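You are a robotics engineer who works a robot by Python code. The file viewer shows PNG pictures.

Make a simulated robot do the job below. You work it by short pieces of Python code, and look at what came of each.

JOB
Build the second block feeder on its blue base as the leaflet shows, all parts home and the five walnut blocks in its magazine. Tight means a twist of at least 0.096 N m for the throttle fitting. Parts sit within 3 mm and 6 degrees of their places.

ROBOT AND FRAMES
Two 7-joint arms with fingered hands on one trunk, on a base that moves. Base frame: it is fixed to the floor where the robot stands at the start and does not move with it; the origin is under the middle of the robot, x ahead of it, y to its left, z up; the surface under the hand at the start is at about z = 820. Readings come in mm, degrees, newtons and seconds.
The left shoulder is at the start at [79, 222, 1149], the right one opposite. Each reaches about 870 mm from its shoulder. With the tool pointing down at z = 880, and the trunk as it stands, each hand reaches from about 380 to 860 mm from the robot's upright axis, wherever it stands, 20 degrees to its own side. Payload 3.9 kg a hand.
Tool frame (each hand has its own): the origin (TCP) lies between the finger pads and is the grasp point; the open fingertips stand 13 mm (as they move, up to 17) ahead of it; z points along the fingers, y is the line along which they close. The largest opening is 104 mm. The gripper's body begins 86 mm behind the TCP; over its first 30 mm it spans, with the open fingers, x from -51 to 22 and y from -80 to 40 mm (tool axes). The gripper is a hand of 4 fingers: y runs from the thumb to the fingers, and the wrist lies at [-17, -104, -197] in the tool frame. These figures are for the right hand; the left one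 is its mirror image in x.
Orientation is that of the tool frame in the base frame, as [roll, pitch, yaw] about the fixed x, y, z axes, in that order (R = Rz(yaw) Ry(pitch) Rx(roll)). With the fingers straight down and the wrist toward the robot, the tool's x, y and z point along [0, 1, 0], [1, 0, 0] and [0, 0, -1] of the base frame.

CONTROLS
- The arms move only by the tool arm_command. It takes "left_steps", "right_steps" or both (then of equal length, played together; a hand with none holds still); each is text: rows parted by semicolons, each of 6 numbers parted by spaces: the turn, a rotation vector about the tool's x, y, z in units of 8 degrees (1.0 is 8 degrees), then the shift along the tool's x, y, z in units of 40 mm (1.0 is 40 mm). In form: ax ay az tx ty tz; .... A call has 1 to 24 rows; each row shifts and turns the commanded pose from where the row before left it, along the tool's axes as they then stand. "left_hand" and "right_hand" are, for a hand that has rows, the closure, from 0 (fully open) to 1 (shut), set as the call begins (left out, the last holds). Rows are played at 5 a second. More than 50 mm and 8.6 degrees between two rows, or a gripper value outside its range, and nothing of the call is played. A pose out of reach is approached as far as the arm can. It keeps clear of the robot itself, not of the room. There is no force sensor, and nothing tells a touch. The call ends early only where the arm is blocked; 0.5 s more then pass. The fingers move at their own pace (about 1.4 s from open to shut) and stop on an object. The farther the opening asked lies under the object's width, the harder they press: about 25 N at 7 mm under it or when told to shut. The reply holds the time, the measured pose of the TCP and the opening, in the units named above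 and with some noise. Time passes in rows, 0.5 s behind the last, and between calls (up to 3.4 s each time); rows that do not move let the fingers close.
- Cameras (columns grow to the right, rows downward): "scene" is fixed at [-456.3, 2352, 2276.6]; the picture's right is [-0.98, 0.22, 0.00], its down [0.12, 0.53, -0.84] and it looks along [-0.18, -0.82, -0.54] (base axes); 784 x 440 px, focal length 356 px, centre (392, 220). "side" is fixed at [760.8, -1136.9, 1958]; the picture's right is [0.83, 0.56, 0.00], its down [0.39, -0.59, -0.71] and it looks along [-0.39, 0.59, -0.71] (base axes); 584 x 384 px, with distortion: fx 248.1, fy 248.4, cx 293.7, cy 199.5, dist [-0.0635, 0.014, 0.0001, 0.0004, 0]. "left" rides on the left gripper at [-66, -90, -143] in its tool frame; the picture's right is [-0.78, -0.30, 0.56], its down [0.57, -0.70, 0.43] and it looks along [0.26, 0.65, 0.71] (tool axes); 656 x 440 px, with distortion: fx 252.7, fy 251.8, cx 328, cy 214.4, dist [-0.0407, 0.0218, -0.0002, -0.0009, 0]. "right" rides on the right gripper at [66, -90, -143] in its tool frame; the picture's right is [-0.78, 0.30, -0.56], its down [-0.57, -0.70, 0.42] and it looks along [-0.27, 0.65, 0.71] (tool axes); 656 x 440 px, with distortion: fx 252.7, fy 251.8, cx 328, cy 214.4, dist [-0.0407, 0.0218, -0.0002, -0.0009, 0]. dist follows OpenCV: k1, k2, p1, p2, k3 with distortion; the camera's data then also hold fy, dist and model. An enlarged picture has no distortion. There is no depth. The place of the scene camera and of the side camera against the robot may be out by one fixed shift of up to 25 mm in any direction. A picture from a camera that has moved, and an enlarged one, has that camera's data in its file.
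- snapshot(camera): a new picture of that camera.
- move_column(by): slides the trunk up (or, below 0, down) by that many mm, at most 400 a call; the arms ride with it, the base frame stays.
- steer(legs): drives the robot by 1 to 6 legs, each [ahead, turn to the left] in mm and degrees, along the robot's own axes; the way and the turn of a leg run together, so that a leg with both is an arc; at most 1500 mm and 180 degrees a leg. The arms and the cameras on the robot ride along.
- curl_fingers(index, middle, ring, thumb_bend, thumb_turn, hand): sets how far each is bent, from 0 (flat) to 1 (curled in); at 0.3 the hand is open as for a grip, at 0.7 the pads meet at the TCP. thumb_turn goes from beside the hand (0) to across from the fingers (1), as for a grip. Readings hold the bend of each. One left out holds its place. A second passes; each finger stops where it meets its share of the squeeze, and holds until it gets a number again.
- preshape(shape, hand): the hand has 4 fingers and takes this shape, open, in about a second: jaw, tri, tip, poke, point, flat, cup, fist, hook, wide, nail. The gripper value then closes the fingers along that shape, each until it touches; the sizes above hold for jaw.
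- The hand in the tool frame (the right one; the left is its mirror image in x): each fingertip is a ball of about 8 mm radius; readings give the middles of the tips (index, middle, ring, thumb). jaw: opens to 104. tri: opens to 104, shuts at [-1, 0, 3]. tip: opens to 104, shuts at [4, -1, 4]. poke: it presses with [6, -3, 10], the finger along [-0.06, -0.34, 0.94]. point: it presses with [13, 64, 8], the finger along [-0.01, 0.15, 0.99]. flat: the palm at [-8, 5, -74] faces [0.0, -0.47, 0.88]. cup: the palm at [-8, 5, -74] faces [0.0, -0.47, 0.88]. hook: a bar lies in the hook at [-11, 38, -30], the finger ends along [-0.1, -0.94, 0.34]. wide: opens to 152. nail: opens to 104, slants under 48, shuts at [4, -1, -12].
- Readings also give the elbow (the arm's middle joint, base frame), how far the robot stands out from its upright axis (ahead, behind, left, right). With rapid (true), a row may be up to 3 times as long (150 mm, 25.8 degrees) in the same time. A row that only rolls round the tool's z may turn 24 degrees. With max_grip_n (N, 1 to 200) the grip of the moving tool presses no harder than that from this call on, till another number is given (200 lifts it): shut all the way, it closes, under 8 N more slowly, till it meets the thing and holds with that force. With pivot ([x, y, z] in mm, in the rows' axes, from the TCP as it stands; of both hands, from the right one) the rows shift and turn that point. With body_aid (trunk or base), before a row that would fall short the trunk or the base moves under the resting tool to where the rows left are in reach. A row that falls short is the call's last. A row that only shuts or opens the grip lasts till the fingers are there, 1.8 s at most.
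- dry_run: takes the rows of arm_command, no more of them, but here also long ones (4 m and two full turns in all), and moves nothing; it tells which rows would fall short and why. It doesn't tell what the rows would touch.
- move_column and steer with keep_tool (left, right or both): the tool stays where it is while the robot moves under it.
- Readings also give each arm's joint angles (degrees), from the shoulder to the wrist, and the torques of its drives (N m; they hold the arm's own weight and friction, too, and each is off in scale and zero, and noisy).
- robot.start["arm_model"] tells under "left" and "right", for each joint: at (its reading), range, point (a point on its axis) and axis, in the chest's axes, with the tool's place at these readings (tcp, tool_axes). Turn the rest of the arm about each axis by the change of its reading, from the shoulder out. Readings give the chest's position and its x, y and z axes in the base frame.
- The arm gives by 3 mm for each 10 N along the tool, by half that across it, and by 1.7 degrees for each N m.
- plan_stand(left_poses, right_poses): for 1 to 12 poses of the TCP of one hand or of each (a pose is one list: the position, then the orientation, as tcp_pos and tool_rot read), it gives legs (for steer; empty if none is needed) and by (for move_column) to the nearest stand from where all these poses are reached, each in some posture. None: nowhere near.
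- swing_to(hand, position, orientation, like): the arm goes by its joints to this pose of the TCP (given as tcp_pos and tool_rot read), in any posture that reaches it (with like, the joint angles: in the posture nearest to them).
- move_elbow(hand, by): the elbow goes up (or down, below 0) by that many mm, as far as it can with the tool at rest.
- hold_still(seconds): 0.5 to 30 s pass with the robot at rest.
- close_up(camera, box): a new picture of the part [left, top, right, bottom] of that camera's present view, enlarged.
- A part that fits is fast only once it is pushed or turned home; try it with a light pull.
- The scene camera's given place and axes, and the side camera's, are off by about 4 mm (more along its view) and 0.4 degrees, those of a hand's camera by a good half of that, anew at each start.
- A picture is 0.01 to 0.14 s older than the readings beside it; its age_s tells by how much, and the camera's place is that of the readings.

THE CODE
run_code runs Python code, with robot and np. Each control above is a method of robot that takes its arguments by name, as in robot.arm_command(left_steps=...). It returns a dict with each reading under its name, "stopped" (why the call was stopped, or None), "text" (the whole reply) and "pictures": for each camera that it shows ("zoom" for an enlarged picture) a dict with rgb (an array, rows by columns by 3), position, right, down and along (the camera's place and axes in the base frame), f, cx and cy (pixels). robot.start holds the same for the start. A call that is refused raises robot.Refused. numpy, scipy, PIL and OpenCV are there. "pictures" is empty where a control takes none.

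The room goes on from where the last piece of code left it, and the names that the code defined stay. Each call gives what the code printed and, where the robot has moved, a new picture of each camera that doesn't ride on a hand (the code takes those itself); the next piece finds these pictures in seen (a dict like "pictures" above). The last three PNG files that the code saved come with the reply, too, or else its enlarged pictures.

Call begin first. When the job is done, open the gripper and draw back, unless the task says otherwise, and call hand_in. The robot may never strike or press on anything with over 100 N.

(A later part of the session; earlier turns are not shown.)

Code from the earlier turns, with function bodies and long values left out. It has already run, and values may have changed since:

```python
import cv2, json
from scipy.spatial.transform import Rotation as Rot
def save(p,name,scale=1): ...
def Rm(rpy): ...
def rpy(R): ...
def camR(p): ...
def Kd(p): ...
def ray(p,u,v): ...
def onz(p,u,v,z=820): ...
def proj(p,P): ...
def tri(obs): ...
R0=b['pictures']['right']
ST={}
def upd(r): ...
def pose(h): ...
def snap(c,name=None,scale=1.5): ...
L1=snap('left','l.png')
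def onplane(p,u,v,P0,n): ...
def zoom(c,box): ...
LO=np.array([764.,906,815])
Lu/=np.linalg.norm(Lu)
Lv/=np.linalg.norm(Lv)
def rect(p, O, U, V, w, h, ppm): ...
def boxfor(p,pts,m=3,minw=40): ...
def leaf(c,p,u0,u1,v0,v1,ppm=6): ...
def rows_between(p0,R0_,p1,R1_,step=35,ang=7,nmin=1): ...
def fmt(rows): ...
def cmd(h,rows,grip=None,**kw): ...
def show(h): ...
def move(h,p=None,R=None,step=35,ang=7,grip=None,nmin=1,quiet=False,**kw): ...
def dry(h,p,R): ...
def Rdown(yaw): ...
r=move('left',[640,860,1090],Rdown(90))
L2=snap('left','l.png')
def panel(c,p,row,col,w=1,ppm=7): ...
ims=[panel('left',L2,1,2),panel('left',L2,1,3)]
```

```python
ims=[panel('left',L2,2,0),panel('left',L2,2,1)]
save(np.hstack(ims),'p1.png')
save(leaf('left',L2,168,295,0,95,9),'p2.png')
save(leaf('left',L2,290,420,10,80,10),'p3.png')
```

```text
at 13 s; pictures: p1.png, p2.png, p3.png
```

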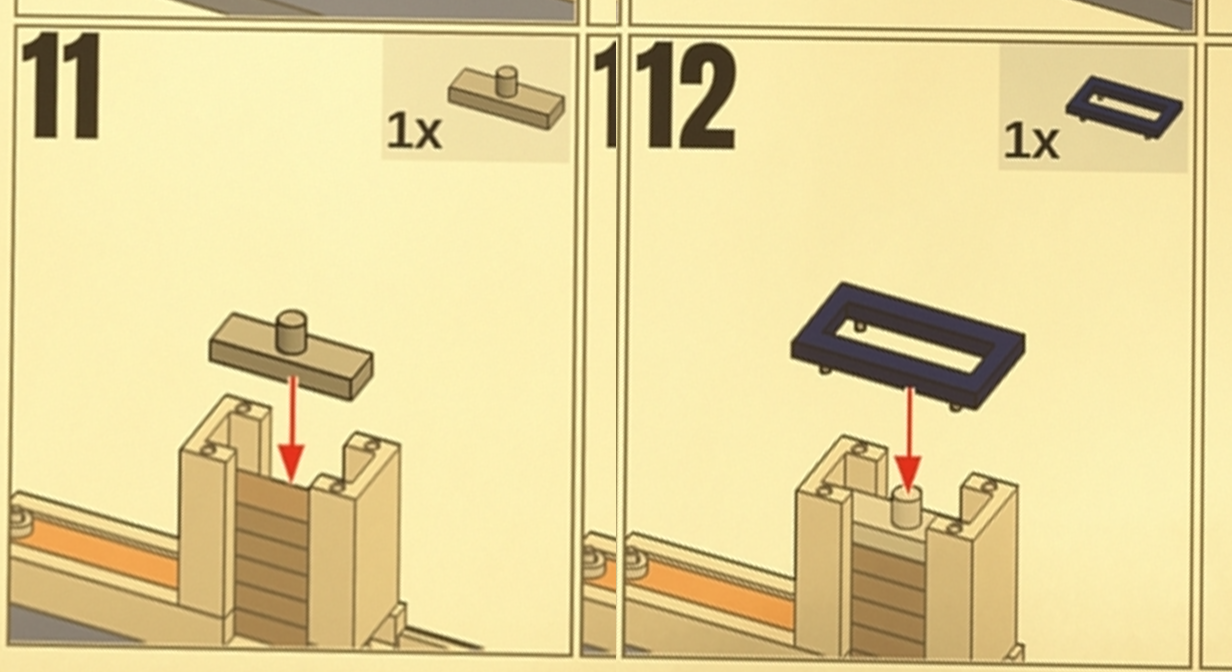

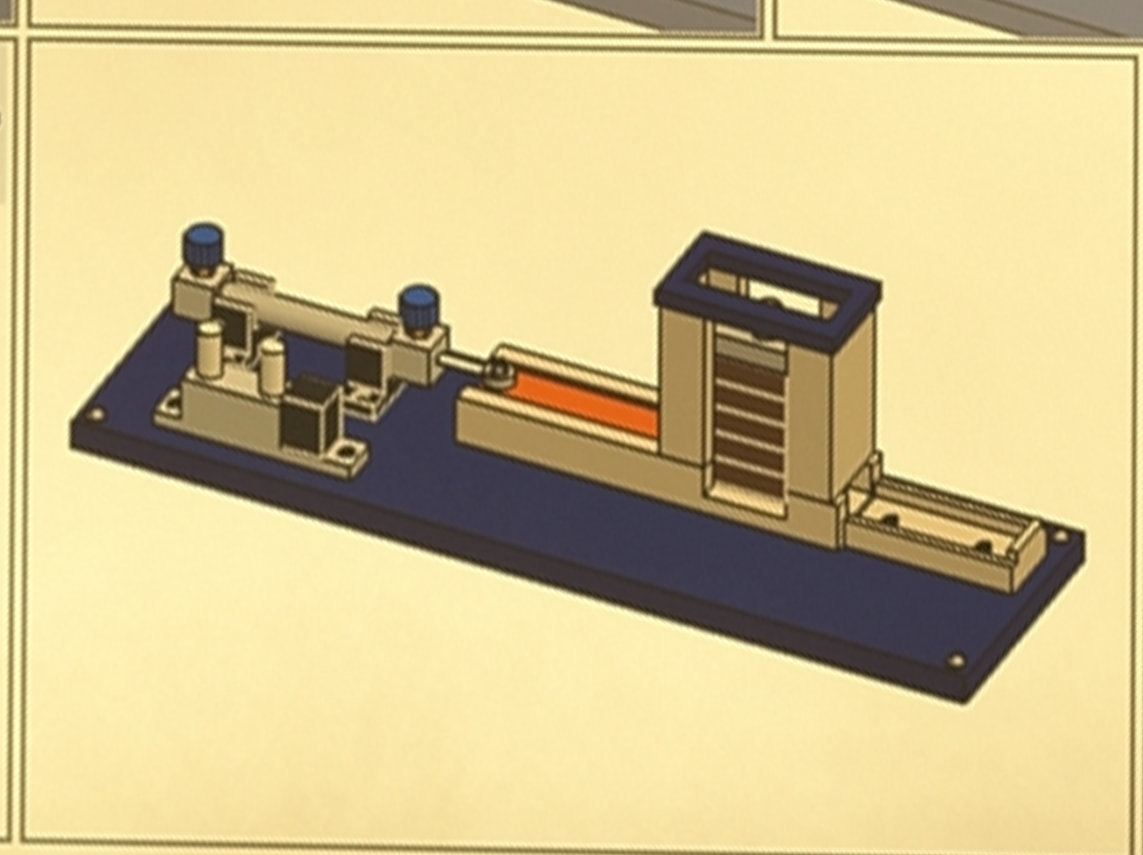

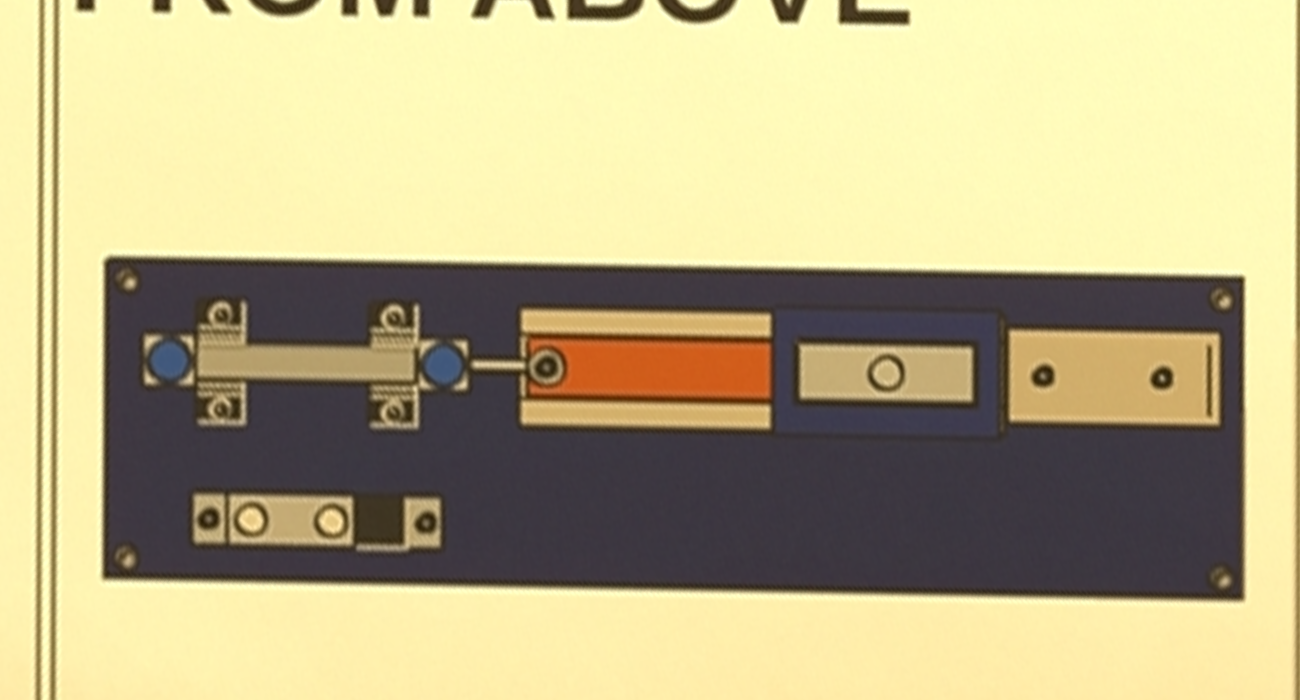

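```python
R2=snap('right')
ims=[panel('left',L2,0,3),panel('right',R2,0,4)]
save(np.hstack(ims),'p1.png')
ims=[panel('left',L2,1,4),panel('left',L2,0,0)]
save(np.hstack(ims),'p2.png')
```

```text
at 13 s; pictures: p1.png, p2.png
```

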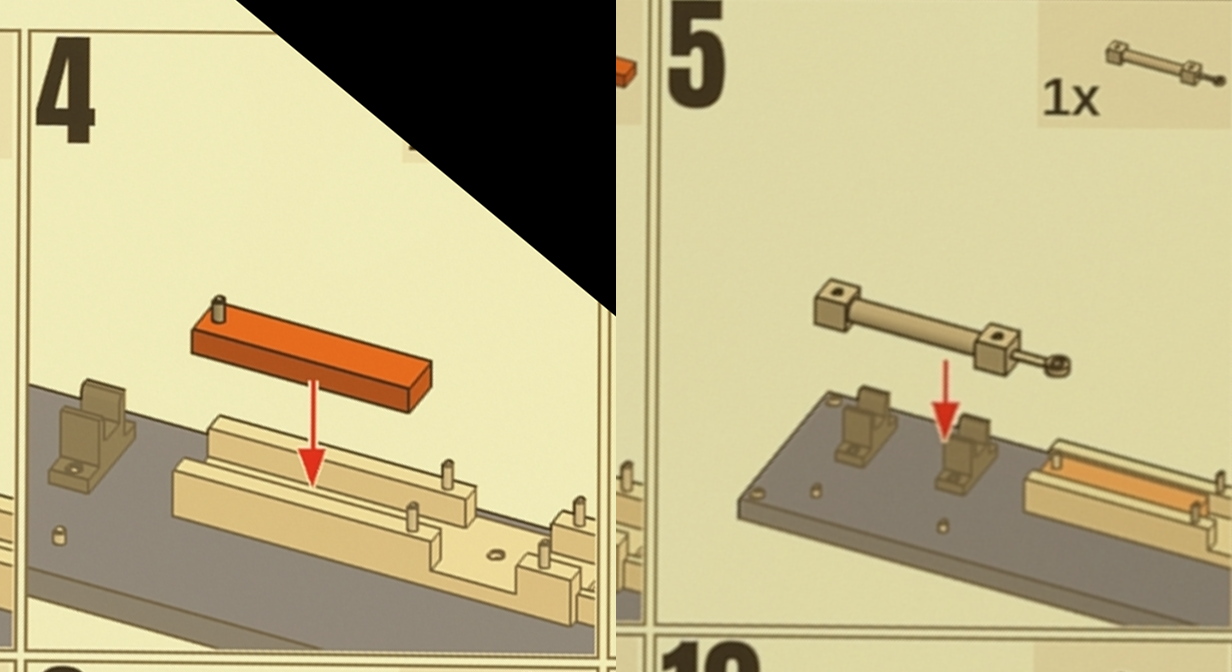

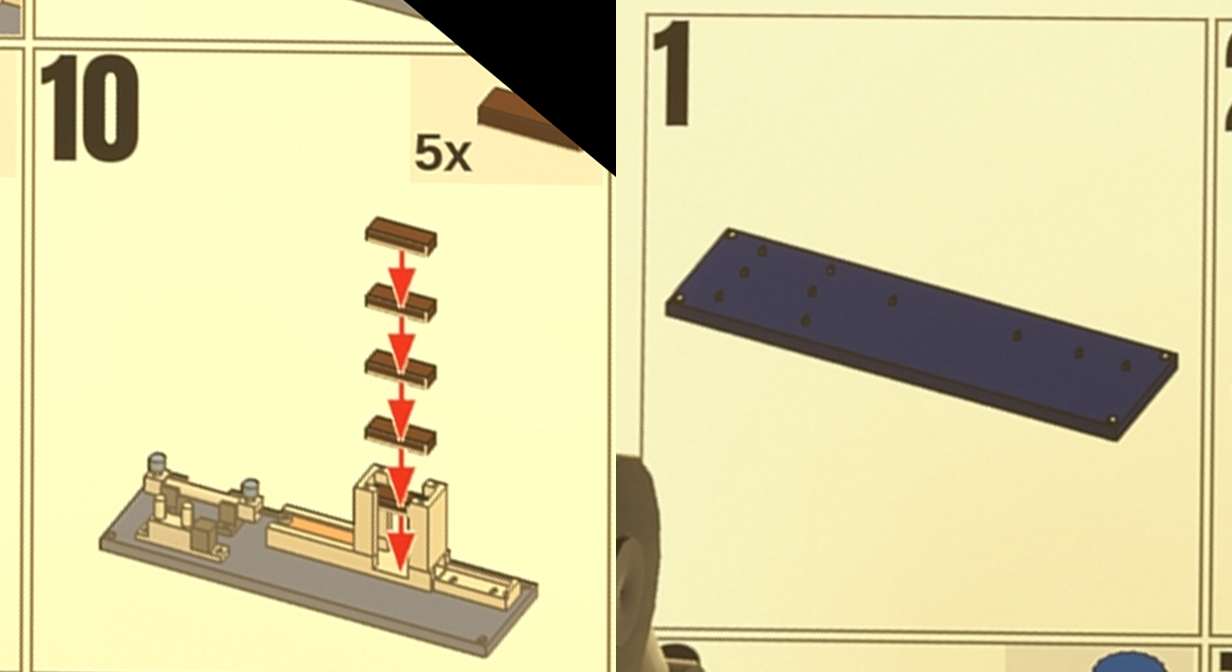

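```python
import time
for i in range(5):
    t=time.time();r=upd(robot.hold_still(seconds=0.5));t1=time.time()
    p=snap('left');t2=time.time()
    print(r['left_tcp_pos'],r['left_tool_rot'],p['position'],[float(x) for x in p['along']],r['left_joint torques'],'%.1f %.1f'%(t1-t,t2-t1))
pp,RR=pose('left')
print(RR.T@(p['position']-pp),RR.T@camR(p))
print([m for m in dir(robot) if not m.startswith('_')])
```

```text
[640.4, 858.7, 1090.1] [-179.7, -0.2, 90.2] [ 551.   791.9 1233.4] [0.6455, 0.2705, -0.7142] [14.67, 8.04, 7.87, 1.48, -1.16, 0.67, 0.21] 0.4 0.8
[640.4, 858.7, 1090.1] [-179.7, -0.2, 90.2] [ 551.   791.9 1233.4] [0.6455, 0.2704, -0.7142] [14.6, 8.31, 7.78, 1.62, -1.16, 0.67, 0.21] 0.4 0.6
[640.4, 858.7, 1090.0] [-179.7, -0.2, 90.2] [ 551.   792.  1233.4] [0.6455, 0.2705, -0.7142] [14.49, 8.24, 7.89, 1.6, -1.15, 0.71, 0.21] 0.3 0.6
[640.4, 858.7, 1090.0] [-179.7, -0.2, 90.2] [ 551.   792.  1233.4] [0.6455, 0.2705, -0.7142] [14.63, 8.07, 7.91, 1.7, -1.16, 0.69, 0.21] 0.4 0.6
[640.4, 858.7, 1090.0] [-179.7, -0.2, 90.2] [ 551.   792.  1233.4] [0.6455, 0.2705, -0.7142] [14.52, 8.23, 7.73, 1.59, -1.14, 0.67, 0.21] 0.4 0.7
[ -65.89  -90.38 -143.16] [[-0.78  0.57  0.27]
 [-0.29 -0.7   0.65]
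 [ 0.56  0.43  0.71]]
['Refused', 'start']
at 15 s; pictures: scene, side
```

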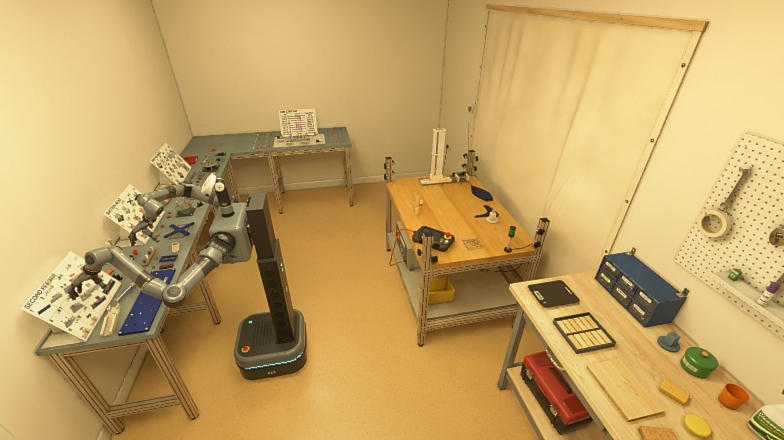

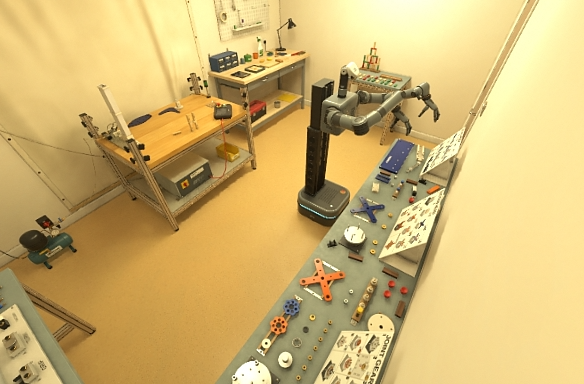

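```python
def top(p,x0,x1,y0,y1,z,ppm):
    # picture up = +x, picture left = +y
    return rect(p,np.array([x1,y1,z],float),np.array([0,-1.,0]),np.array([-1.,0,0]),y1-y0,x1-x0,ppm)
def grid(im,x0,x1,y0,y1,ppm,step=50,col=(0,255,255)):
    im=im.copy()
    for x in np.arange(np.ceil(x0/step)*step,x1,step):
        v=int(round((x1-x)*ppm));cv2.line(im,(0,v),(8,v),col,1);cv2.putText(im,'%d'%x,(10,v+4),0,0.4,col,1)
        for y in np.arange(np.ceil(y0/step)*step,y1,step):
            u=int(round((y1-y)*ppm));cv2.drawMarker(im,(u,v),col,cv2.MARKER_CROSS,5,1)
    for y in np.arange(np.ceil(y0/step)*step,y1,step):
        u=int(round((y1-y)*ppm));cv2.putText(im,'%d'%y,(u-12,12),0,0.4,col,1)
    return im
save(grid(top(R2,400,1000,350,1000,830,1.5),400,1000,350,1000,1.5),'t1.png')
save(grid(top(R0,400,1000,-350,500,820,1.3),400,1000,-350,500,1.3),'t2.png')
```

```text
at 15 s; pictures: t1.png, t2.png
```

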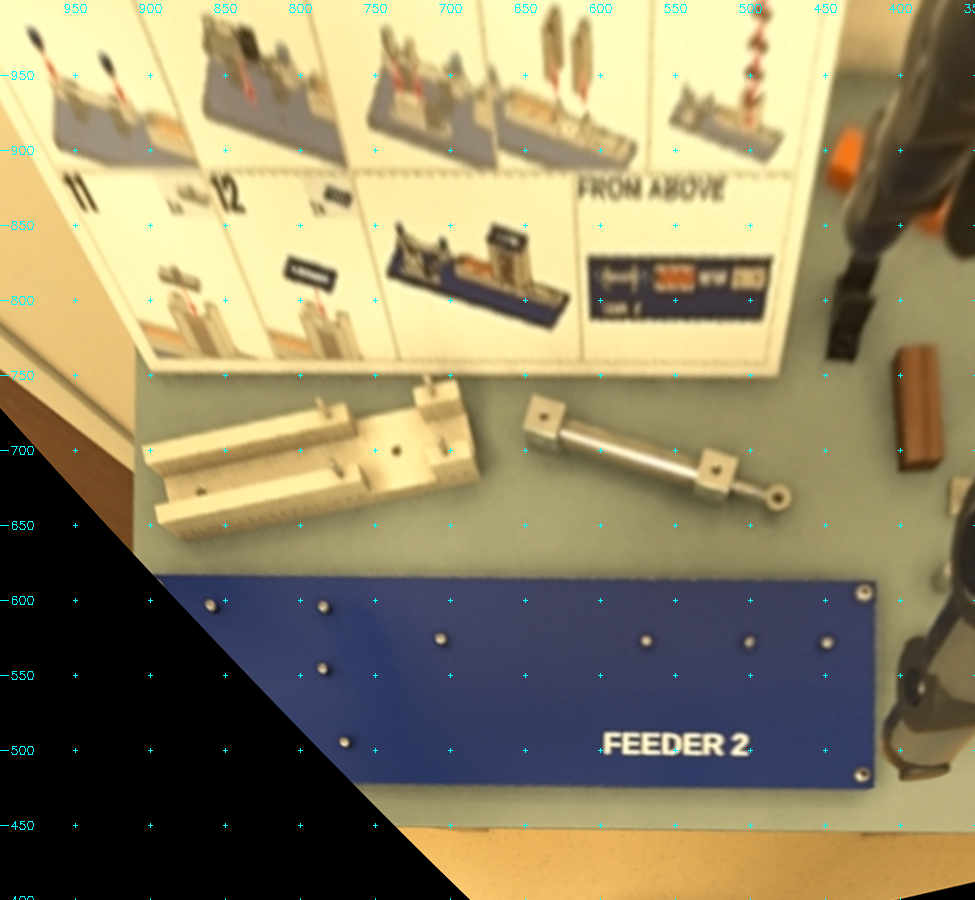

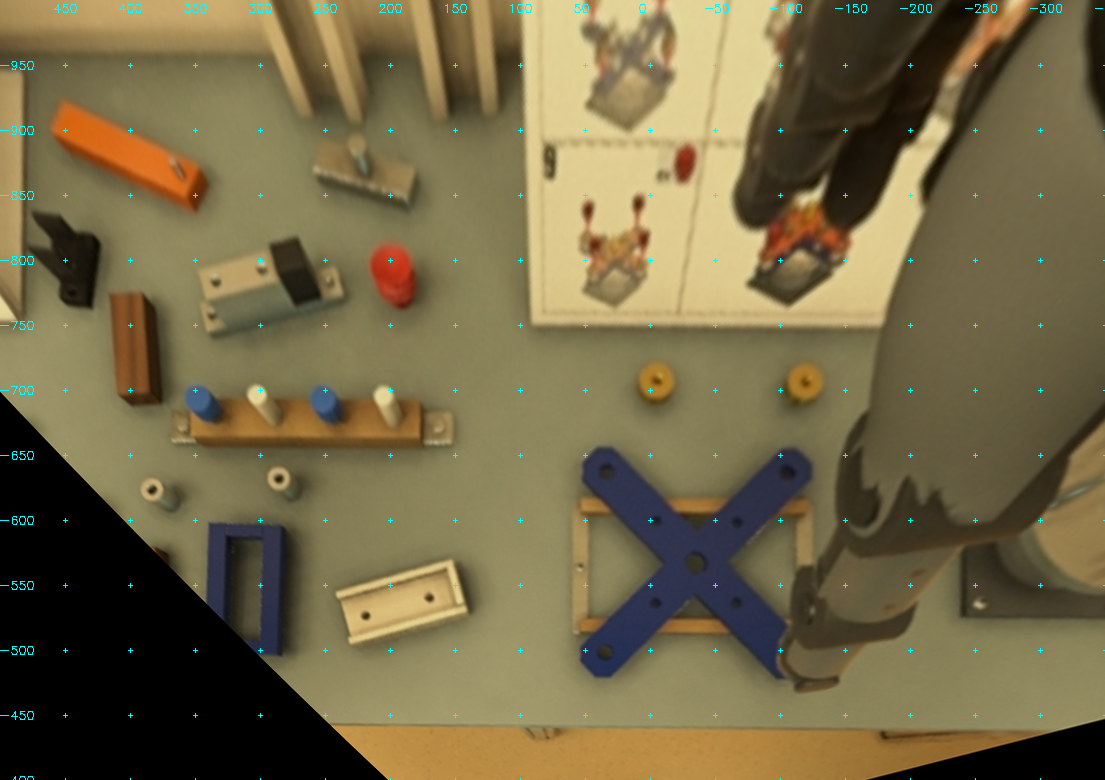

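```python
CT={'left':np.array([-66,-90.4,-143.]),'right':np.array([66,-90.4,-143.])}
CR={'left':pose('left')[1].T@camR(snap('left')),'right':pose('right')[1].T@camR(snap('right'))}
def viewpose(h,T,uv,d,R):
    x=np.array([(uv[0]-328)/252.7,(uv[1]-214.4)/251.8,1]);x/=np.linalg.norm(x)
    return np.array(T,float)-R@(CT[h]+d*(CR[h]@x))
def Rt(yaw,tx=0,ty=0):
    # tool down with yaw, then tilted about base x by tx and base y by ty
    return Rot.from_euler('xy',[tx,ty],degrees=True).as_matrix()@Rdown(yaw)
move('right',[480,200,1100],Rdown(90))
LET=np.array([504,549,831.])
PATCH={'let':(LET,np.array([0,-1.,0]),np.array([-1.,0,0]),112,30),
 'above':(LO+350*Lu+55*Lv,Lu,-Lv,120,75),
 'p12':(LO+110*Lu+60*Lv,Lu,-Lv,70,70),
 'p3':(LO+210*Lu+225*Lv,Lu,-Lv,80,80)}
def corners(C,U,V,w,h): return np.array([C+a*U*w/2+b*V*h/2 for a,b in[(-1,-1),(1,-1),(1,1),(-1,1)]])
def free(h,uv):
    u,v=uv
    if not(8<u<648 and 8<v<432): return False
    if h=='right': u=656-u
    return u>385 or (v<150 and u>0) 
VIEWS=[]
def calview(h):
    p=snap(h);rec={'h':h,'p':p,'pose':pose(h),'z':{}}
    for n,P in PATCH.items():
        c=corners(*P);Q=(c-p['position'])@camR(p)
        if (Q[:,2]>30).all() and all(free(h,uv) for uv in proj(p,c)):
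            rec['z'][n]=zoom(h,boxfor(p,c,m=6))
    VIEWS.append(rec);print('  view',len(VIEWS)-1,list(rec['z']))
for yaw,tx,ty,uv,d in [(90,0,0,(520,230),330),(60,0,0,(450,250),330),(120,0,0,(540,240),330),(90,20,0,(480,300),330),(90,-20,0,(520,250),340),(90,0,20,(520,180),330),(90,0,-20,(500,350),330),(45,0,-10,(450,330),330)]:
    R=Rt(yaw,tx,ty);P=viewpose('left',LET,uv,d,R);print(P,dry('left',P,R)[:60])
```

```text
right at [ 481.8  201.1 1100. ] [179.7   0.2  89.8] err [1.8 1.1 0. ] 0.4 w 103.7
[493.86 690.58 993.07] every row is in reach
left fingertips at the last pose, as n
[514.94 628.32 995.05] every row is in reach
left fingertips at the last pose, as n
[435.65 680.82 996.4 ] left hand would fall short: row 7, 8, 9 (row 7: joint 4, 6 a
[ 530.6   550.74 1023.98] every row is in reach
left fingertips at the last pose, as n
[506.3  733.49 954.15] every row is in reach
left fingertips at the last pose, as n
[508.16 719.94 976.93] every row is in reach
left fingertips at the last pose, as n
[ 508.23  603.46 1030.78] every row is in reach
left fingertips at the last pose, as n
[ 516.45  538.01 1016.19] every row is in reach
left fingertips at the last pose, as n
at 18 s; pictures: scene, side
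```

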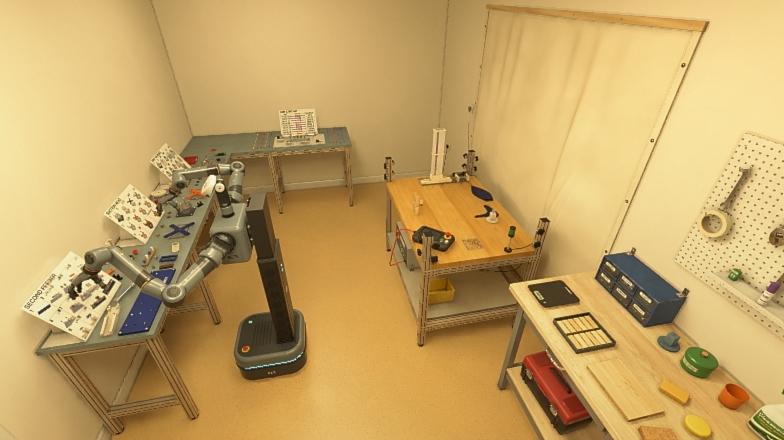

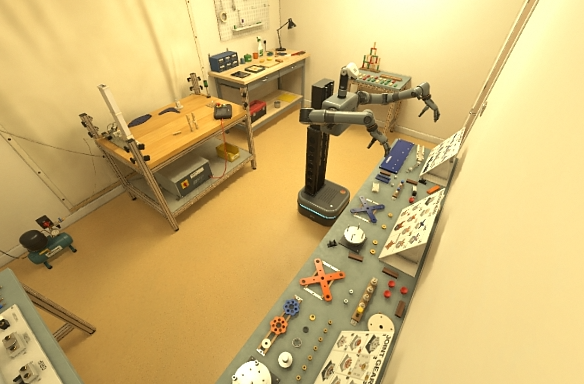

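```python
def ok(h,P,R): return dry(h,P,R).startswith('every row')
calview('left')
for yaw,tx,ty,uv,d in [(90,0,0,(520,230),330),(60,0,0,(450,250),330),(110,0,0,(560,300),330),(90,20,0,(480,300),330),(90,-20,0,(520,250),350),(90,0,20,(520,180),330),(90,0,-20,(500,350),330),(45,0,-10,(450,330),330),(30,0,0,(420,220),330),(90,0,0,(560,330),270),(90,0,0,(480,300),450),(130,0,0,(580,380),350)]:
    R=Rt(yaw,tx,ty);P=viewpose('left',LET,uv,d,R)
    if P[2]<950 or P[0]>660: print('skip',P);continue
    if ok('left',P,R):
        move('left',P,R);upd(robot.hold_still(seconds=0.5));calview('left')
    else: print('no',P)
save(VIEWS[-1]['p'],'l.png')
```

```text
view 0 ['above', 'p3']
left at [493.  691.5 992.9] [179.8   0.1  89.9] err [-0.86  0.92 -0.17] 0.2 w 103.8
  view 1 ['let', 'above', 'p3']
left at [515.  628.3 995.2] [179.9   0.3  60.1] err [ 0.06 -0.02  0.15] 0.3 w 103.8
  view 2 ['let']
left at [ 516.1  686.5 1010.8] [179.9  -0.1 110. ] err [ 1.44  0.26 -0.08] 0.1 w 103.8
  view 3 ['above']
left at [ 529.7  548.6 1024.5] [-179.9  -20.    90.1] err [-0.9  -2.14  0.52] 0.2 w 103.8
  view 4 ['let']
left at [503.7 740.  962.5] [179.9  19.8  89.9] err [-0.01  1.47  0.11] 0.2 w 103.8
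  view 5 ['let', 'above']
left at [507.8 720.9 977.8] [-160.     0.    90.1] err [-0.36  0.96  0.87] 0.1 w 103.8
  view 6 ['let']
left at [ 509.6  603.  1029. ] [160.1   0.1  90. ] err [ 1.37 -0.46 -1.78] 0.1 w 103.9
  view 7 ['let']
left at [ 514.9  536.3 1017.3] [173.   -7.   44.9] err [-1.55 -1.71  1.11] 0.5 w 103.9
  view 8 ['let']
left at [524.3 646.9 975.1] [179.9   0.   29.8] err [-1.34  0.99  0.48] 0.2 w 103.9
  view 9 ['let']
left at [584.5 650.3 954.3] [180.   -0.2  90.4] err [ 1.1   0.76 -1.24] 0.4 w 103.9
  view 10 ['p3']
left at [ 507.8  617.5 1129.3] [-179.7    0.    89.9] err [ 0.41  0.26 -0.18] 0.3 w 103.9
  view 11 ['let']
left at [ 530.2  694.9 1036.5] [179.8  -0.1 130.1] err [ 0.39 -0.33  0.54] 0.2 w 103.9
  view 12 []
at 46 s; pictures: scene, side, l.png
```

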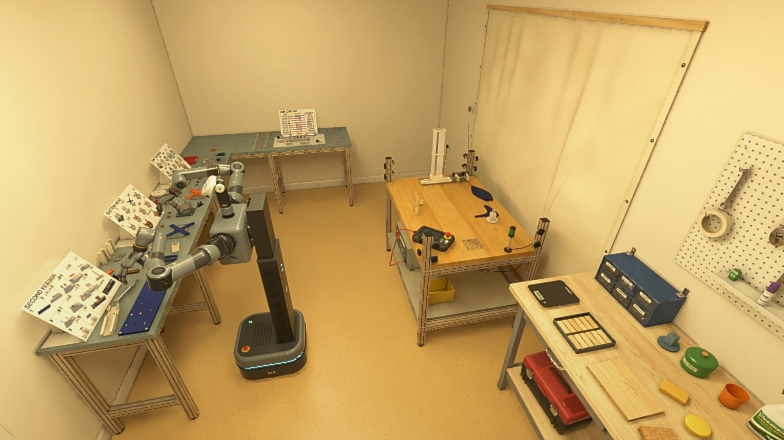

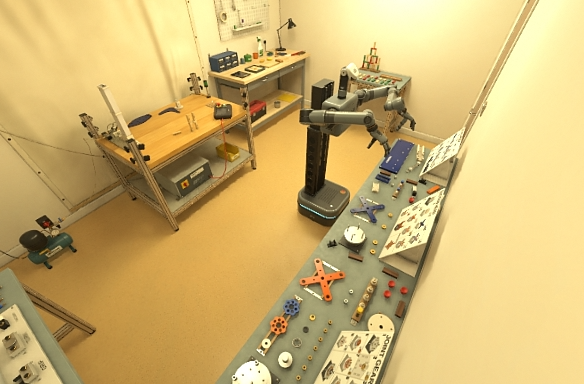

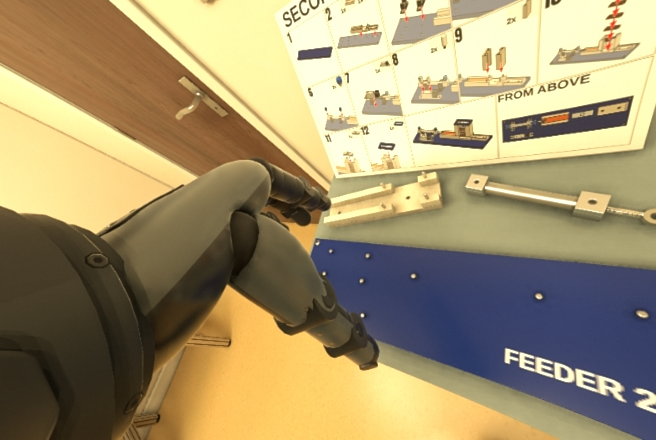

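```python
move('left',[520,900,1120],Rdown(90));upd(robot.hold_still(seconds=0.5));calview('left')
for yaw,tx,ty,uv,d in [(90,0,0,(520,230),330),(60,0,0,(450,250),330),(110,0,0,(520,280),350),(90,20,0,(480,300),330),(90,-20,0,(520,250),350),(90,0,20,(520,180),330),(90,0,-20,(500,350),330),(45,0,-10,(450,330),330),(30,0,0,(420,220),330),(90,0,0,(520,330),290),(90,0,0,(480,300),450),(130,0,0,(520,330),380)]:
    R=Rt(180-yaw,-tx,ty);P=viewpose('right',LET,(656-uv[0],uv[1]),d,R)
    if P[2]<950 or P[0]>660: print('skip',P);continue
    if ok('right',P,R):
        move('right',P,R);upd(robot.hold_still(seconds=0.5));calview('right')
    else: print('no',P)
save(VIEWS[-1]['p'],'r.png')
```

```text
left at [ 518.8  899.7 1120.7] [179.9   0.3  89.9] err [-1.2 -0.3  0.7] 0.3 w 103.9
  view 13 ['above', 'p3']
right at [492.3 406.9 992.2] [-180.    -0.1   90. ] err [-1.64 -0.51 -0.94] 0.1 w 103.7
  view 14 ['let', 'above']
right at [515.9 470.2 997.5] [179.9  -0.4 120.1] err [0.83 0.43 2.35] 0.4 w 103.7
  view 15 ['let', 'p12', 'p3']
right at [ 488.   434.7 1028.4] [179.7   0.3  69.8] err [0.36 0.65 0.06] 0.5 w 103.7
  view 16 ['let', 'above']
right at [ 531.2  546.5 1022.3] [-179.6   20.    90. ] err [ 0.43 -0.73 -1.77] 0.4 w 103.7
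  view 17 ['let']
right at [505.4 357.3 963.5] [179.8 -20.1  90.2] err [ 1.58 -2.12  1.06] 0.3 w 103.7
  view 18 ['let', 'above', 'p12']
right at [509.8 380.  977.5] [-159.9   -0.3   90. ] err [1.58 1.9  0.5 ] 0.3 w 103.7
  view 19 ['let']
right at [ 506.7  495.4 1029.6] [159.9   0.1  90. ] err [-1.69  0.96 -1.28] 0.1 w 103.7
  view 20 ['let', 'p12', 'p3']
right at [ 515.4  558.5 1015.7] [172.8   6.9 134.6] err [-1.24 -1.6  -0.6 ] 0.2 w 103.7
  view 21 ['let']
no [525.65 452.24 974.75]
right at [573.8 469.5 977.4] [-179.9    0.    90.3] err [ 2.02 -0.28  0.57] 0.3 w 103.7
  view 22 ['let']
right at [ 508.   481.4 1129. ] [179.9   0.1  89.8] err [ 0.37  0.71 -0.57] 0.2 w 103.7
  view 23 ['let', 'p12', 'p3']
right at [ 496.1  445.2 1065.1] [-179.9   -0.2   49.9] err [-0.89 -0.92 -1.36] 0.2 w 103.7
  view 24 ['let', 'above']
at 75 s; pictures: scene, side, r.png
```

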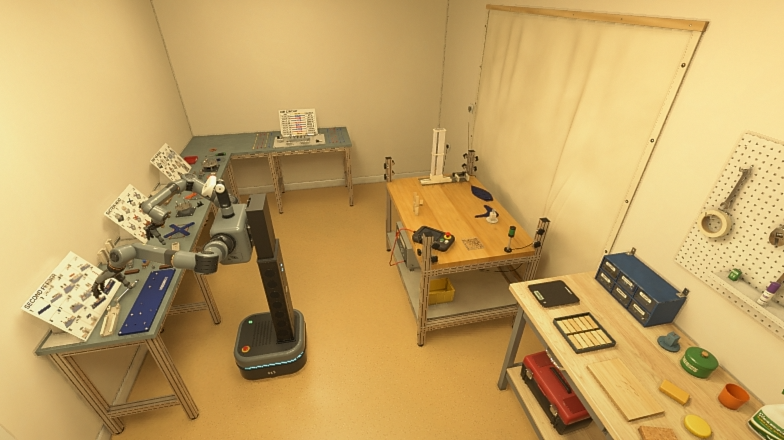

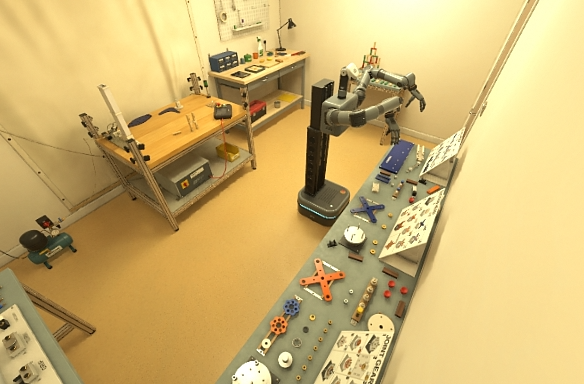

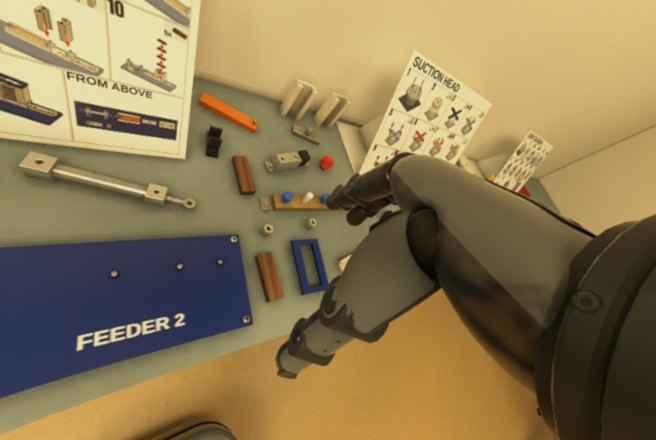

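```python
from scipy.optimize import least_squares
def prect(z,P,ppm=5,m=0):
    C,U,V,w,h=P
    return rect(z,C-U*(w/2+m)-V*(h/2+m),U,V,w+2*m,h+2*m,ppm)
def gray(im): 
    g=cv2.cvtColor(im,cv2.COLOR_RGB2GRAY).astype(np.float32);return cv2.GaussianBlur(g,(0,0),1.2)
REF={'let':1,'above':1,'p3':0,'p12':18}
OBS=[];ppm=5;sheet=[]
for n,P in PATCH.items():
    C,U,V,w,h=P
    sh=6 if n=='let' else 10
    w2,h2=w-2*(4 if n=='let' else sh),h-2*(4 if n=='let' else sh)
    T=gray(prect(VIEWS[REF[n]]['z'][n],(C,U,V,w2,h2),ppm))
    for i,v in enumerate(VIEWS):
        if n not in v['z']: continue
        z=v['z'][n];m=14
        I=gray(prect(z,(C,U,V,w2,h2),ppm,m))
        res=cv2.matchTemplate(I,T,cv2.TM_CCOEFF_NORMED);_,mx,_,loc=cv2.minMaxLoc(res)
        W=np.array([[1,0,loc[0]],[0,1,loc[1]]],np.float32)
        try: cc,W=cv2.findTransformECC(T,I,W,cv2.MOTION_AFFINE,(3,200,1e-6),None,1)
        except Exception as e: print('fail',n,i);continue
        offs=[(-35,0),(35,0)] if n in('let','above') else [(0,0)]
        o=[]
        for k,(a_,b_) in enumerate(offs):
            t=np.array([(w2/2+a_)*ppm,(h2/2+b_)*ppm,1]);q=W@t/ppm
            X=C+U*(q[0]-w2/2-m)+V*(q[1]-h2/2-m)
            Q=(X-z['position'])@camR(z)
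            if cc>0.8: OBS.append((i,(n,k),Q/np.linalg.norm(Q),X))
            o.append(X-(C+U*a_+V*b_))
        print(n,i,v['h'],'%.2f'%cc,np.array(o).ravel())
```

```text
let 1 left 1.00 [-0.  0.  0.  0. -0.  0.]
let 2 left 1.00 [ 1.48 -2.4   0.    1.49 -2.28  0.  ]
let 4 left 1.00 [-0.55  2.6   0.   -0.51  2.02  0.  ]
let 5 left 1.00 [ 1.29 -2.46  0.    1.38 -2.44  0.  ]
let 6 left 1.00 [-0.17 -0.68  0.   -0.06 -0.44  0.  ]
let 7 left 1.00 [ 3.21 -0.41  0.    3.35 -0.79  0.  ]
let 8 left 1.00 [ 1.64 -3.48  0.    1.82 -3.46  0.  ]
let 9 left 1.00 [ 1.75 -3.48  0.    1.93 -3.56  0.  ]
let 11 left 1.00 [ 1.35 -0.67  0.    1.45 -0.74  0.  ]
let 14 right 1.00 [-3.81 -1.48  0.   -4.18 -3.19  0.  ]
let 15 right 1.00 [-2.18 -3.17  0.   -2.55 -4.88  0.  ]
let 16 right 1.00 [-3.67 -2.15  0.   -4.01 -3.8   0.  ]
let 17 right 1.00 [-3.07 -6.43  0.   -3.44 -8.39  0.  ]
let 18 right 1.00 [-3.53  0.76  0.   -3.91 -0.83  0.  ]
let 19 right 1.00 [-4.91 -0.3   0.   -5.11 -2.08  0.  ]
let 20 right 1.00 [-2.31 -3.72  0.   -2.65 -5.29  0.  ]
let 21 right 1.00 [-1.27 -4.58  0.   -1.57 -6.44  0.  ]
let 22 right 1.00 [-5.86 -2.69  0.   -6.24 -4.44  0.  ]
let 23 right 1.00 [-3.85 -4.38  0.   -4.27 -5.47  0.  ]
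let 24 right 1.00 [-5.27 -1.44  0.   -5.56 -2.71  0.  ]
above 0 left 1.00 [-2.89 -6.51 -5.3  -3.11 -7.32 -5.72]
above 1 left 1.00 [-0.   -0.   -0.01 -0.    0.    0.  ]
above 3 left 1.00 [-0.8   0.2  -1.41 -0.85  0.01 -1.52]
above 5 left 1.00 [ 0.45 -4.95  0.67  0.51 -5.08  0.76]
above 13 left 1.00 [-0.97 -5.72 -1.88 -1.1  -5.83 -2.1 ]
above 14 right 1.00 [ 1.12  0.82  2.01  1.14 -0.05  2.02]
above 16 right 1.00 [ 0.5  -1.07  0.85  0.45 -2.07  0.74]
above 18 right 1.00 [0.99 5.38 1.9  1.   4.96 1.9 ]
above 24 right 1.00 [-1.75 -0.52 -3.12 -1.91 -1.64 -3.43]
p12 15 right 1.00 [ 0.87 -5.77  1.38]
p12 18 right 1.00 [0.   0.01 0.  ]
p12 20 right 1.00 [ 0.56 -7.51  0.79]
p12 23 right 1.00 [-1.81 -8.47 -3.44]
p3 0 left 1.00 [-0. -0. -0.]
p3 1 left 1.00 [1.98 4.61 3.64]
p3 10 left 1.00 [2.71 6.69 4.98]
p3 13 left 1.00 [ 0.98 -0.11  1.73]
p3 15 right 1.00 [5.08 3.99 9.12]
p3 20 right 1.00 [4.57 2.12 8.17]
p3 23 right 1.00 [1.95 1.65 3.5 ]
at 75 s; pictures: none, as the robot has not moved
```

```python
keys=sorted(set(o[1] for o in OBS));X0=np.array([np.mean([o[3] for o in OBS if o[1]==k],0) for k in keys])
def resid(x,ret=False):
    c={'left':x[:8],'right':x[8:16]};X=X0+x[16:].reshape(-1,3);out=[]
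    for i,k,d,_ in OBS:
        v=VIEWS[i];p=v['p'];cc=c[v['h']];Rc=camR(p)
        R=Rc@Rot.from_rotvec(np.radians(cc[:3])).as_matrix();o=p['position']+Rc@cc[3:6]
        Q=(X[keys.index(k)]-o)@R
        xy=d[:2]/d[2];xy=xy*(1+cc[6]/100+cc[7]/100*(xy@xy));dd=np.r_[xy,1];dd/=np.linalg.norm(dd)
        out.append(Q-dd*(Q@dd))
    out=np.array(out)
    if ret: return out
    return np.r_[out.ravel(),x[6:8]*fw,x[14:16]*fw,x[3:6]*0.02,x[11:14]*0.02]
for fw in(100,0.05):
    s=least_squares(resid,np.zeros(16+X0.size));print(s.x[:8],s.x[8:16]);e=resid(s.x,True);print('rms',np.sqrt((e**2).sum(1).mean()))
    print(dict(zip(keys,X0+s.x[16:].reshape(-1,3))))
    if fw==100: s0=s;e0=e
for o,r in zip(OBS,e0): print(o[0],o[1],camR(VIEWS[o[0]]['p'])@r)
```

```text
[-0.04  0.33  0.23 -2.11 -2.71 -5.7  -0.    0.  ] [-0.08 -0.34 -0.06  0.91 -3.45  3.27  0.    0.  ]
rms 0.673656796609914
{('above', 0): array([781.16, 588.57, 876.47]), ('above', 1): array([780.91, 521.  , 877.23]), ('let', 0): array([501.59, 581.35, 837.9 ]), ('let', 1): array([501.44, 511.41, 837.63]), ('p12', 0): array([781.86, 781.98, 877.49]), ('p3', 0): array([ 865.81,  696.51, 1022.42])}
[-0.03  0.29  0.22 -1.99 -2.64 -5.66  0.05  0.02] [-0.12 -0.28 -0.06  0.55 -3.59  4.94  0.56  0.11]
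rms 0.6680703316414197
{('above', 0): array([781.15, 588.67, 876.62]), ('above', 1): array([780.94, 521.1 , 877.36]), ('let', 0): array([501.65, 581.37, 837.81]), ('let', 1): array([501.46, 511.43, 837.59]), ('p12', 0): array([781.71, 782.19, 877.74]), ('p3', 0): array([ 865.68,  696.61, 1022.73])}
1 ('let', 0) [ 0.69 -0.45  0.29]
1 ('let', 1) [ 0.74 -0.39  0.39]
2 ('let', 0) [-0.19  0.32 -0.1 ]
2 ('let', 1) [-0.08  0.07 -0.05]
4 ('let', 0) [ 1.12 -0.26  0.11]
4 ('let', 1) [ 1.06 -0.17  0.18]
5 ('let', 0) [-0.61 -0.35 -0.02]
5 ('let', 1) [-0.51 -0.19 -0.02]
6 ('let', 0) [-1.45  0.31 -0.21]
6 ('let', 1) [-1.46  0.19 -0.23]
7 ('let', 0) [-0.26 -0.03 -0.12]
7 ('let', 1) [-0.29 -0.05 -0.12]
8 ('let', 0) [0.48 0.57 0.24]
8 ('let', 1) [0.49 0.34 0.15]
9 ('let', 0) [-0.48 -0.52  0.07]
9 ('let', 1) [-0.5  -0.56  0.21]
11 ('let', 0) [-0.43  0.46 -0.05]
11 ('let', 1) [-0.39  0.45 -0.12]
14 ('let', 0) [ 0.65 -0.14  0.16]
14 ('let', 1) [ 0.65 -0.08  0.2 ]
15 ('let', 0) [ 0.23 -0.08  0.05]
15 ('let', 1) [ 0.18 -0.12  0.05]
16 ('let', 0) [-0.43  0.22 -0.06]
16 ('let', 1) [-0.4   0.38 -0.11]
17 ('let', 0) [-1.01  0.46 -0.31]
17 ('let', 1) [-0.84  0.5  -0.41]
18 ('let', 0) [ 0.25 -0.12 -0.01]
18 ('let', 1) [ 0.17 -0.17 -0.03]
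19 ('let', 0) [ 0.51 -0.14 -0.02]
19 ('let', 1) [ 0.45 -0.27 -0.02]
20 ('let', 0) [-0.5   0.07 -0.21]
20 ('let', 1) [-0.58  0.2  -0.28]
21 ('let', 0) [ 0.39 -0.57  0.08]
21 ('let', 1) [ 0.21 -0.33  0.12]
22 ('let', 0) [ 0.57 -0.14  0.01]
22 ('let', 1) [ 0.61 -0.11  0.05]
23 ('let', 0) [0.24 0.36 0.07]
23 ('let', 1) [0.32 0.29 0.03]
24 ('let', 0) [0.21 0.02 0.02]
24 ('let', 1) [ 0.17 -0.02  0.02]
0 ('above', 0) [ 0.49 -0.32  0.49]
0 ('above', 1) [ 0.47 -0.29  0.51]
1 ('above', 0) [ 0.32 -0.28  0.5 ]
1 ('above', 1) [ 0.31 -0.27  0.55]
3 ('above', 0) [-0.11  1.05 -0.13]
3 ('above', 1) [-0.01  1.04 -0.27]
5 ('above', 0) [-0.51 -0.38 -0.56]
5 ('above', 1) [-0.57 -0.42 -0.51]
13 ('above', 0) [0.18 0.07 0.12]
13 ('above', 1) [0.2  0.08 0.12]
14 ('above', 0) [ 0.17 -0.07  0.22]
14 ('above', 1) [ 0.14 -0.02  0.21]
16 ('above', 0) [-0.66  0.23 -0.75]
16 ('above', 1) [-0.61  0.23 -0.74]
18 ('above', 0) [0.06 0.01 0.09]
18 ('above', 1) [0.02 0.05 0.06]
24 ('above', 0) [ 0.05 -0.31  0.02]
24 ('above', 1) [ 0.05 -0.41  0.08]
15 ('p12', 0) [0.11 0.06 0.22]
18 ('p12', 0) [0.03 0.1  0.21]
20 ('p12', 0) [-0.14 -0.43 -0.59]
23 ('p12', 0) [-0.    0.28  0.16]
0 ('p3', 0) [ 0.02 -0.4   0.19]
1 ('p3', 0) [0.11 0.18 0.53]
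10 ('p3', 0) [-0.11 -0.23 -0.87]
13 ('p3', 0) [-0.07 -0.04 -0.1 ]
15 ('p3', 0) [ 0.06 -0.02  0.22]
20 ('p3', 0) [-0.09 -0.06 -0.47]
23 ('p3', 0) [0.08 0.57 0.48]
at 75 s; pictures: none, as the robot has not moved
```

```python
CAL={'left':s0.x[:6].copy(),'right':s0.x[8:14].copy()}
def fix(p,h):
    q=dict(p);Rc=camR(p);cc=CAL[h]
    R=Rc@Rot.from_rotvec(np.radians(cc[:3])).as_matrix()
    q['position']=np.array(p['position'])+Rc@cc[3:6];q['right'],q['down'],q['along']=R.T;q['raw']={k:p[k] for k in('position','right','down','along')}
    q['h']=h;q['st']=dict(ST)
    return q
def snapc(h): return fix(robot.snapshot(camera=h)['pictures'][h],h)
def zoomc(h,box): return fix(zoom(h,box),h)
TEMPL={}
def track(z,n,P,zplane=None):
    C,U,V,w,h=P;ppm=5;m=14
    T=TEMPL[n];h2,w2=T.shape[0]/ppm,T.shape[1]/ppm
    I=gray(prect(z,(C,U,V,w2,h2),ppm,m))
    res=cv2.matchTemplate(I,T,cv2.TM_CCOEFF_NORMED);_,mx,_,loc=cv2.minMaxLoc(res)
    W=np.array([[1,0,loc[0]],[0,1,loc[1]]],np.float32)
    cc,W=cv2.findTransformECC(T,I,W,cv2.MOTION_AFFINE,(3,200,1e-6),None,1)
    o=[]
    for a_ in(-35,35):
        q=W@np.array([(w2/2+a_)*ppm,h2/2*ppm,1])/ppm
        o.append(C+U*(q[0]-w2/2-m)+V*(q[1]-h2/2-m))
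    return np.array(o),cc
TEMPL['let']=gray(prect(VIEWS[1]['z']['let'],(LET,PATCH['let'][1],PATCH['let'][2],104,22),5))
TEMPL['above']=gray(prect(VIEWS[1]['z']['above'],PATCH['above'][:3]+(100,55),5))
PL=(np.array([501.5,546.4,837.7]),)+PATCH['let'][1:]
PA=(np.array([781,554.8,876.8]),)+PATCH['above'][1:]
def letpos(h,P=PL,n='let'):
    p=snapc(h);z=zoomc(h,boxfor(p,corners(*P),m=6));o,cc=track(z,n,P);return o,z
move('right',[495,410,1000],Rdown(90))
for d in [(0,0,0),(0,0,0),(15,0,0),(0,0,0),(-15,0,0),(0,0,0),(0,15,0),(0,0,0),(0,-15,0),(0,0,0),(0,0,-30),(0,0,0),(0,0,30),(0,0,0)]:
    move('right',np.array([495,410,1000])+d,Rdown(90),quiet=True)
    o,z=letpos('right');o2,z=letpos('right',PA,'above')
    print(d,pose('right')[0],ST['right_tool_rot'],o.mean(0),'%.2f'%np.linalg.norm(o[0]-o[1]),o2.mean(0))
```

```text
right at [ 493.6  409.3 1000.8] [180.    0.4  90.1] err [-1.4 -0.7  0.8] 0.4 w 103.7
(0, 0, 0) [495.8 410.1 999.6] [-179.6, -0.2, 90.3] [501.41 545.73 837.7 ] 69.73 [780.61 554.85 876.1 ]
(0, 0, 0) [ 493.3  410.1 1001.6] [179.8, 0.1, 89.7] [501.21 547.18 837.7 ] 70.01 [780.87 555.25 876.59]
(15, 0, 0) [510.7 409.8 998.2] [179.9, 0.1, 89.7] [501.49 545.57 837.7 ] 69.83 [780.99 553.9  876.76]
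(0, 0, 0) [ 496.   410.2 1000. ] [-179.8, 0.0, 90.2] [502.49 545.51 837.7 ] 69.57 [780.5  554.04 875.89]
(-15, 0, 0) [ 479.5  411.4 1000.8] [-179.8, 0.0, 90.1] [502.69 546.34 837.7 ] 69.81 [781.14 554.72 877.05]
(0, 0, 0) [495.6 408.2 998.7] [179.8, 0.0, 90.1] [502.53 547.   837.7 ] 69.87 [781.15 555.66 877.1 ]
(0, 15, 0) [ 495.6  427.  1000.4] [179.8, 0.0, 89.7] [501.3  545.92 837.7 ] 69.70 [780.68 554.14 876.22]
(0, 0, 0) [ 495.5  409.  1001.7] [-179.8, -0.1, 90.3] [501.68 548.22 837.7 ] 69.96 [780.96 556.76 876.77]
(0, -15, 0) [495.2 396.3 999.8] [179.8, 0.0, 89.8] [500.8  547.21 837.7 ] 69.66 [780.35 556.13 875.69]
(0, 0, 0) [ 495.5  409.2 1000.8] [179.8, 0.0, 89.8] [501.04 546.07 837.7 ] 69.96 [780.96 554.51 876.71]
(0, 0, -30) [494.6 408.8 968.6] [-179.8, -0.1, 90.3] [502.73 547.74 837.7 ] 69.93 [781.44 556.02 877.61]
(0, 0, 0) [493.9 411.8 999.5] [-179.7, 0.0, 89.7] [501.08 546.38 837.7 ] 69.68 [780.54 554.96 875.98]
(0, 0, 30) [ 495.6  408.5 1030.6] [179.8, 0.0, 90.3] [501.28 546.54 837.7 ] 69.75 [780.59 555.27 876.08]
(0, 0, 0) [ 495.2  411.4 1000.7] [179.8, 0.1, 89.7] [501.23 546.45 837.7 ] 69.91 [780.98 555.   876.76]
at 87 s; pictures: scene, side, 265_zoom.png, 268_zoom.png, 270_zoom.png
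```

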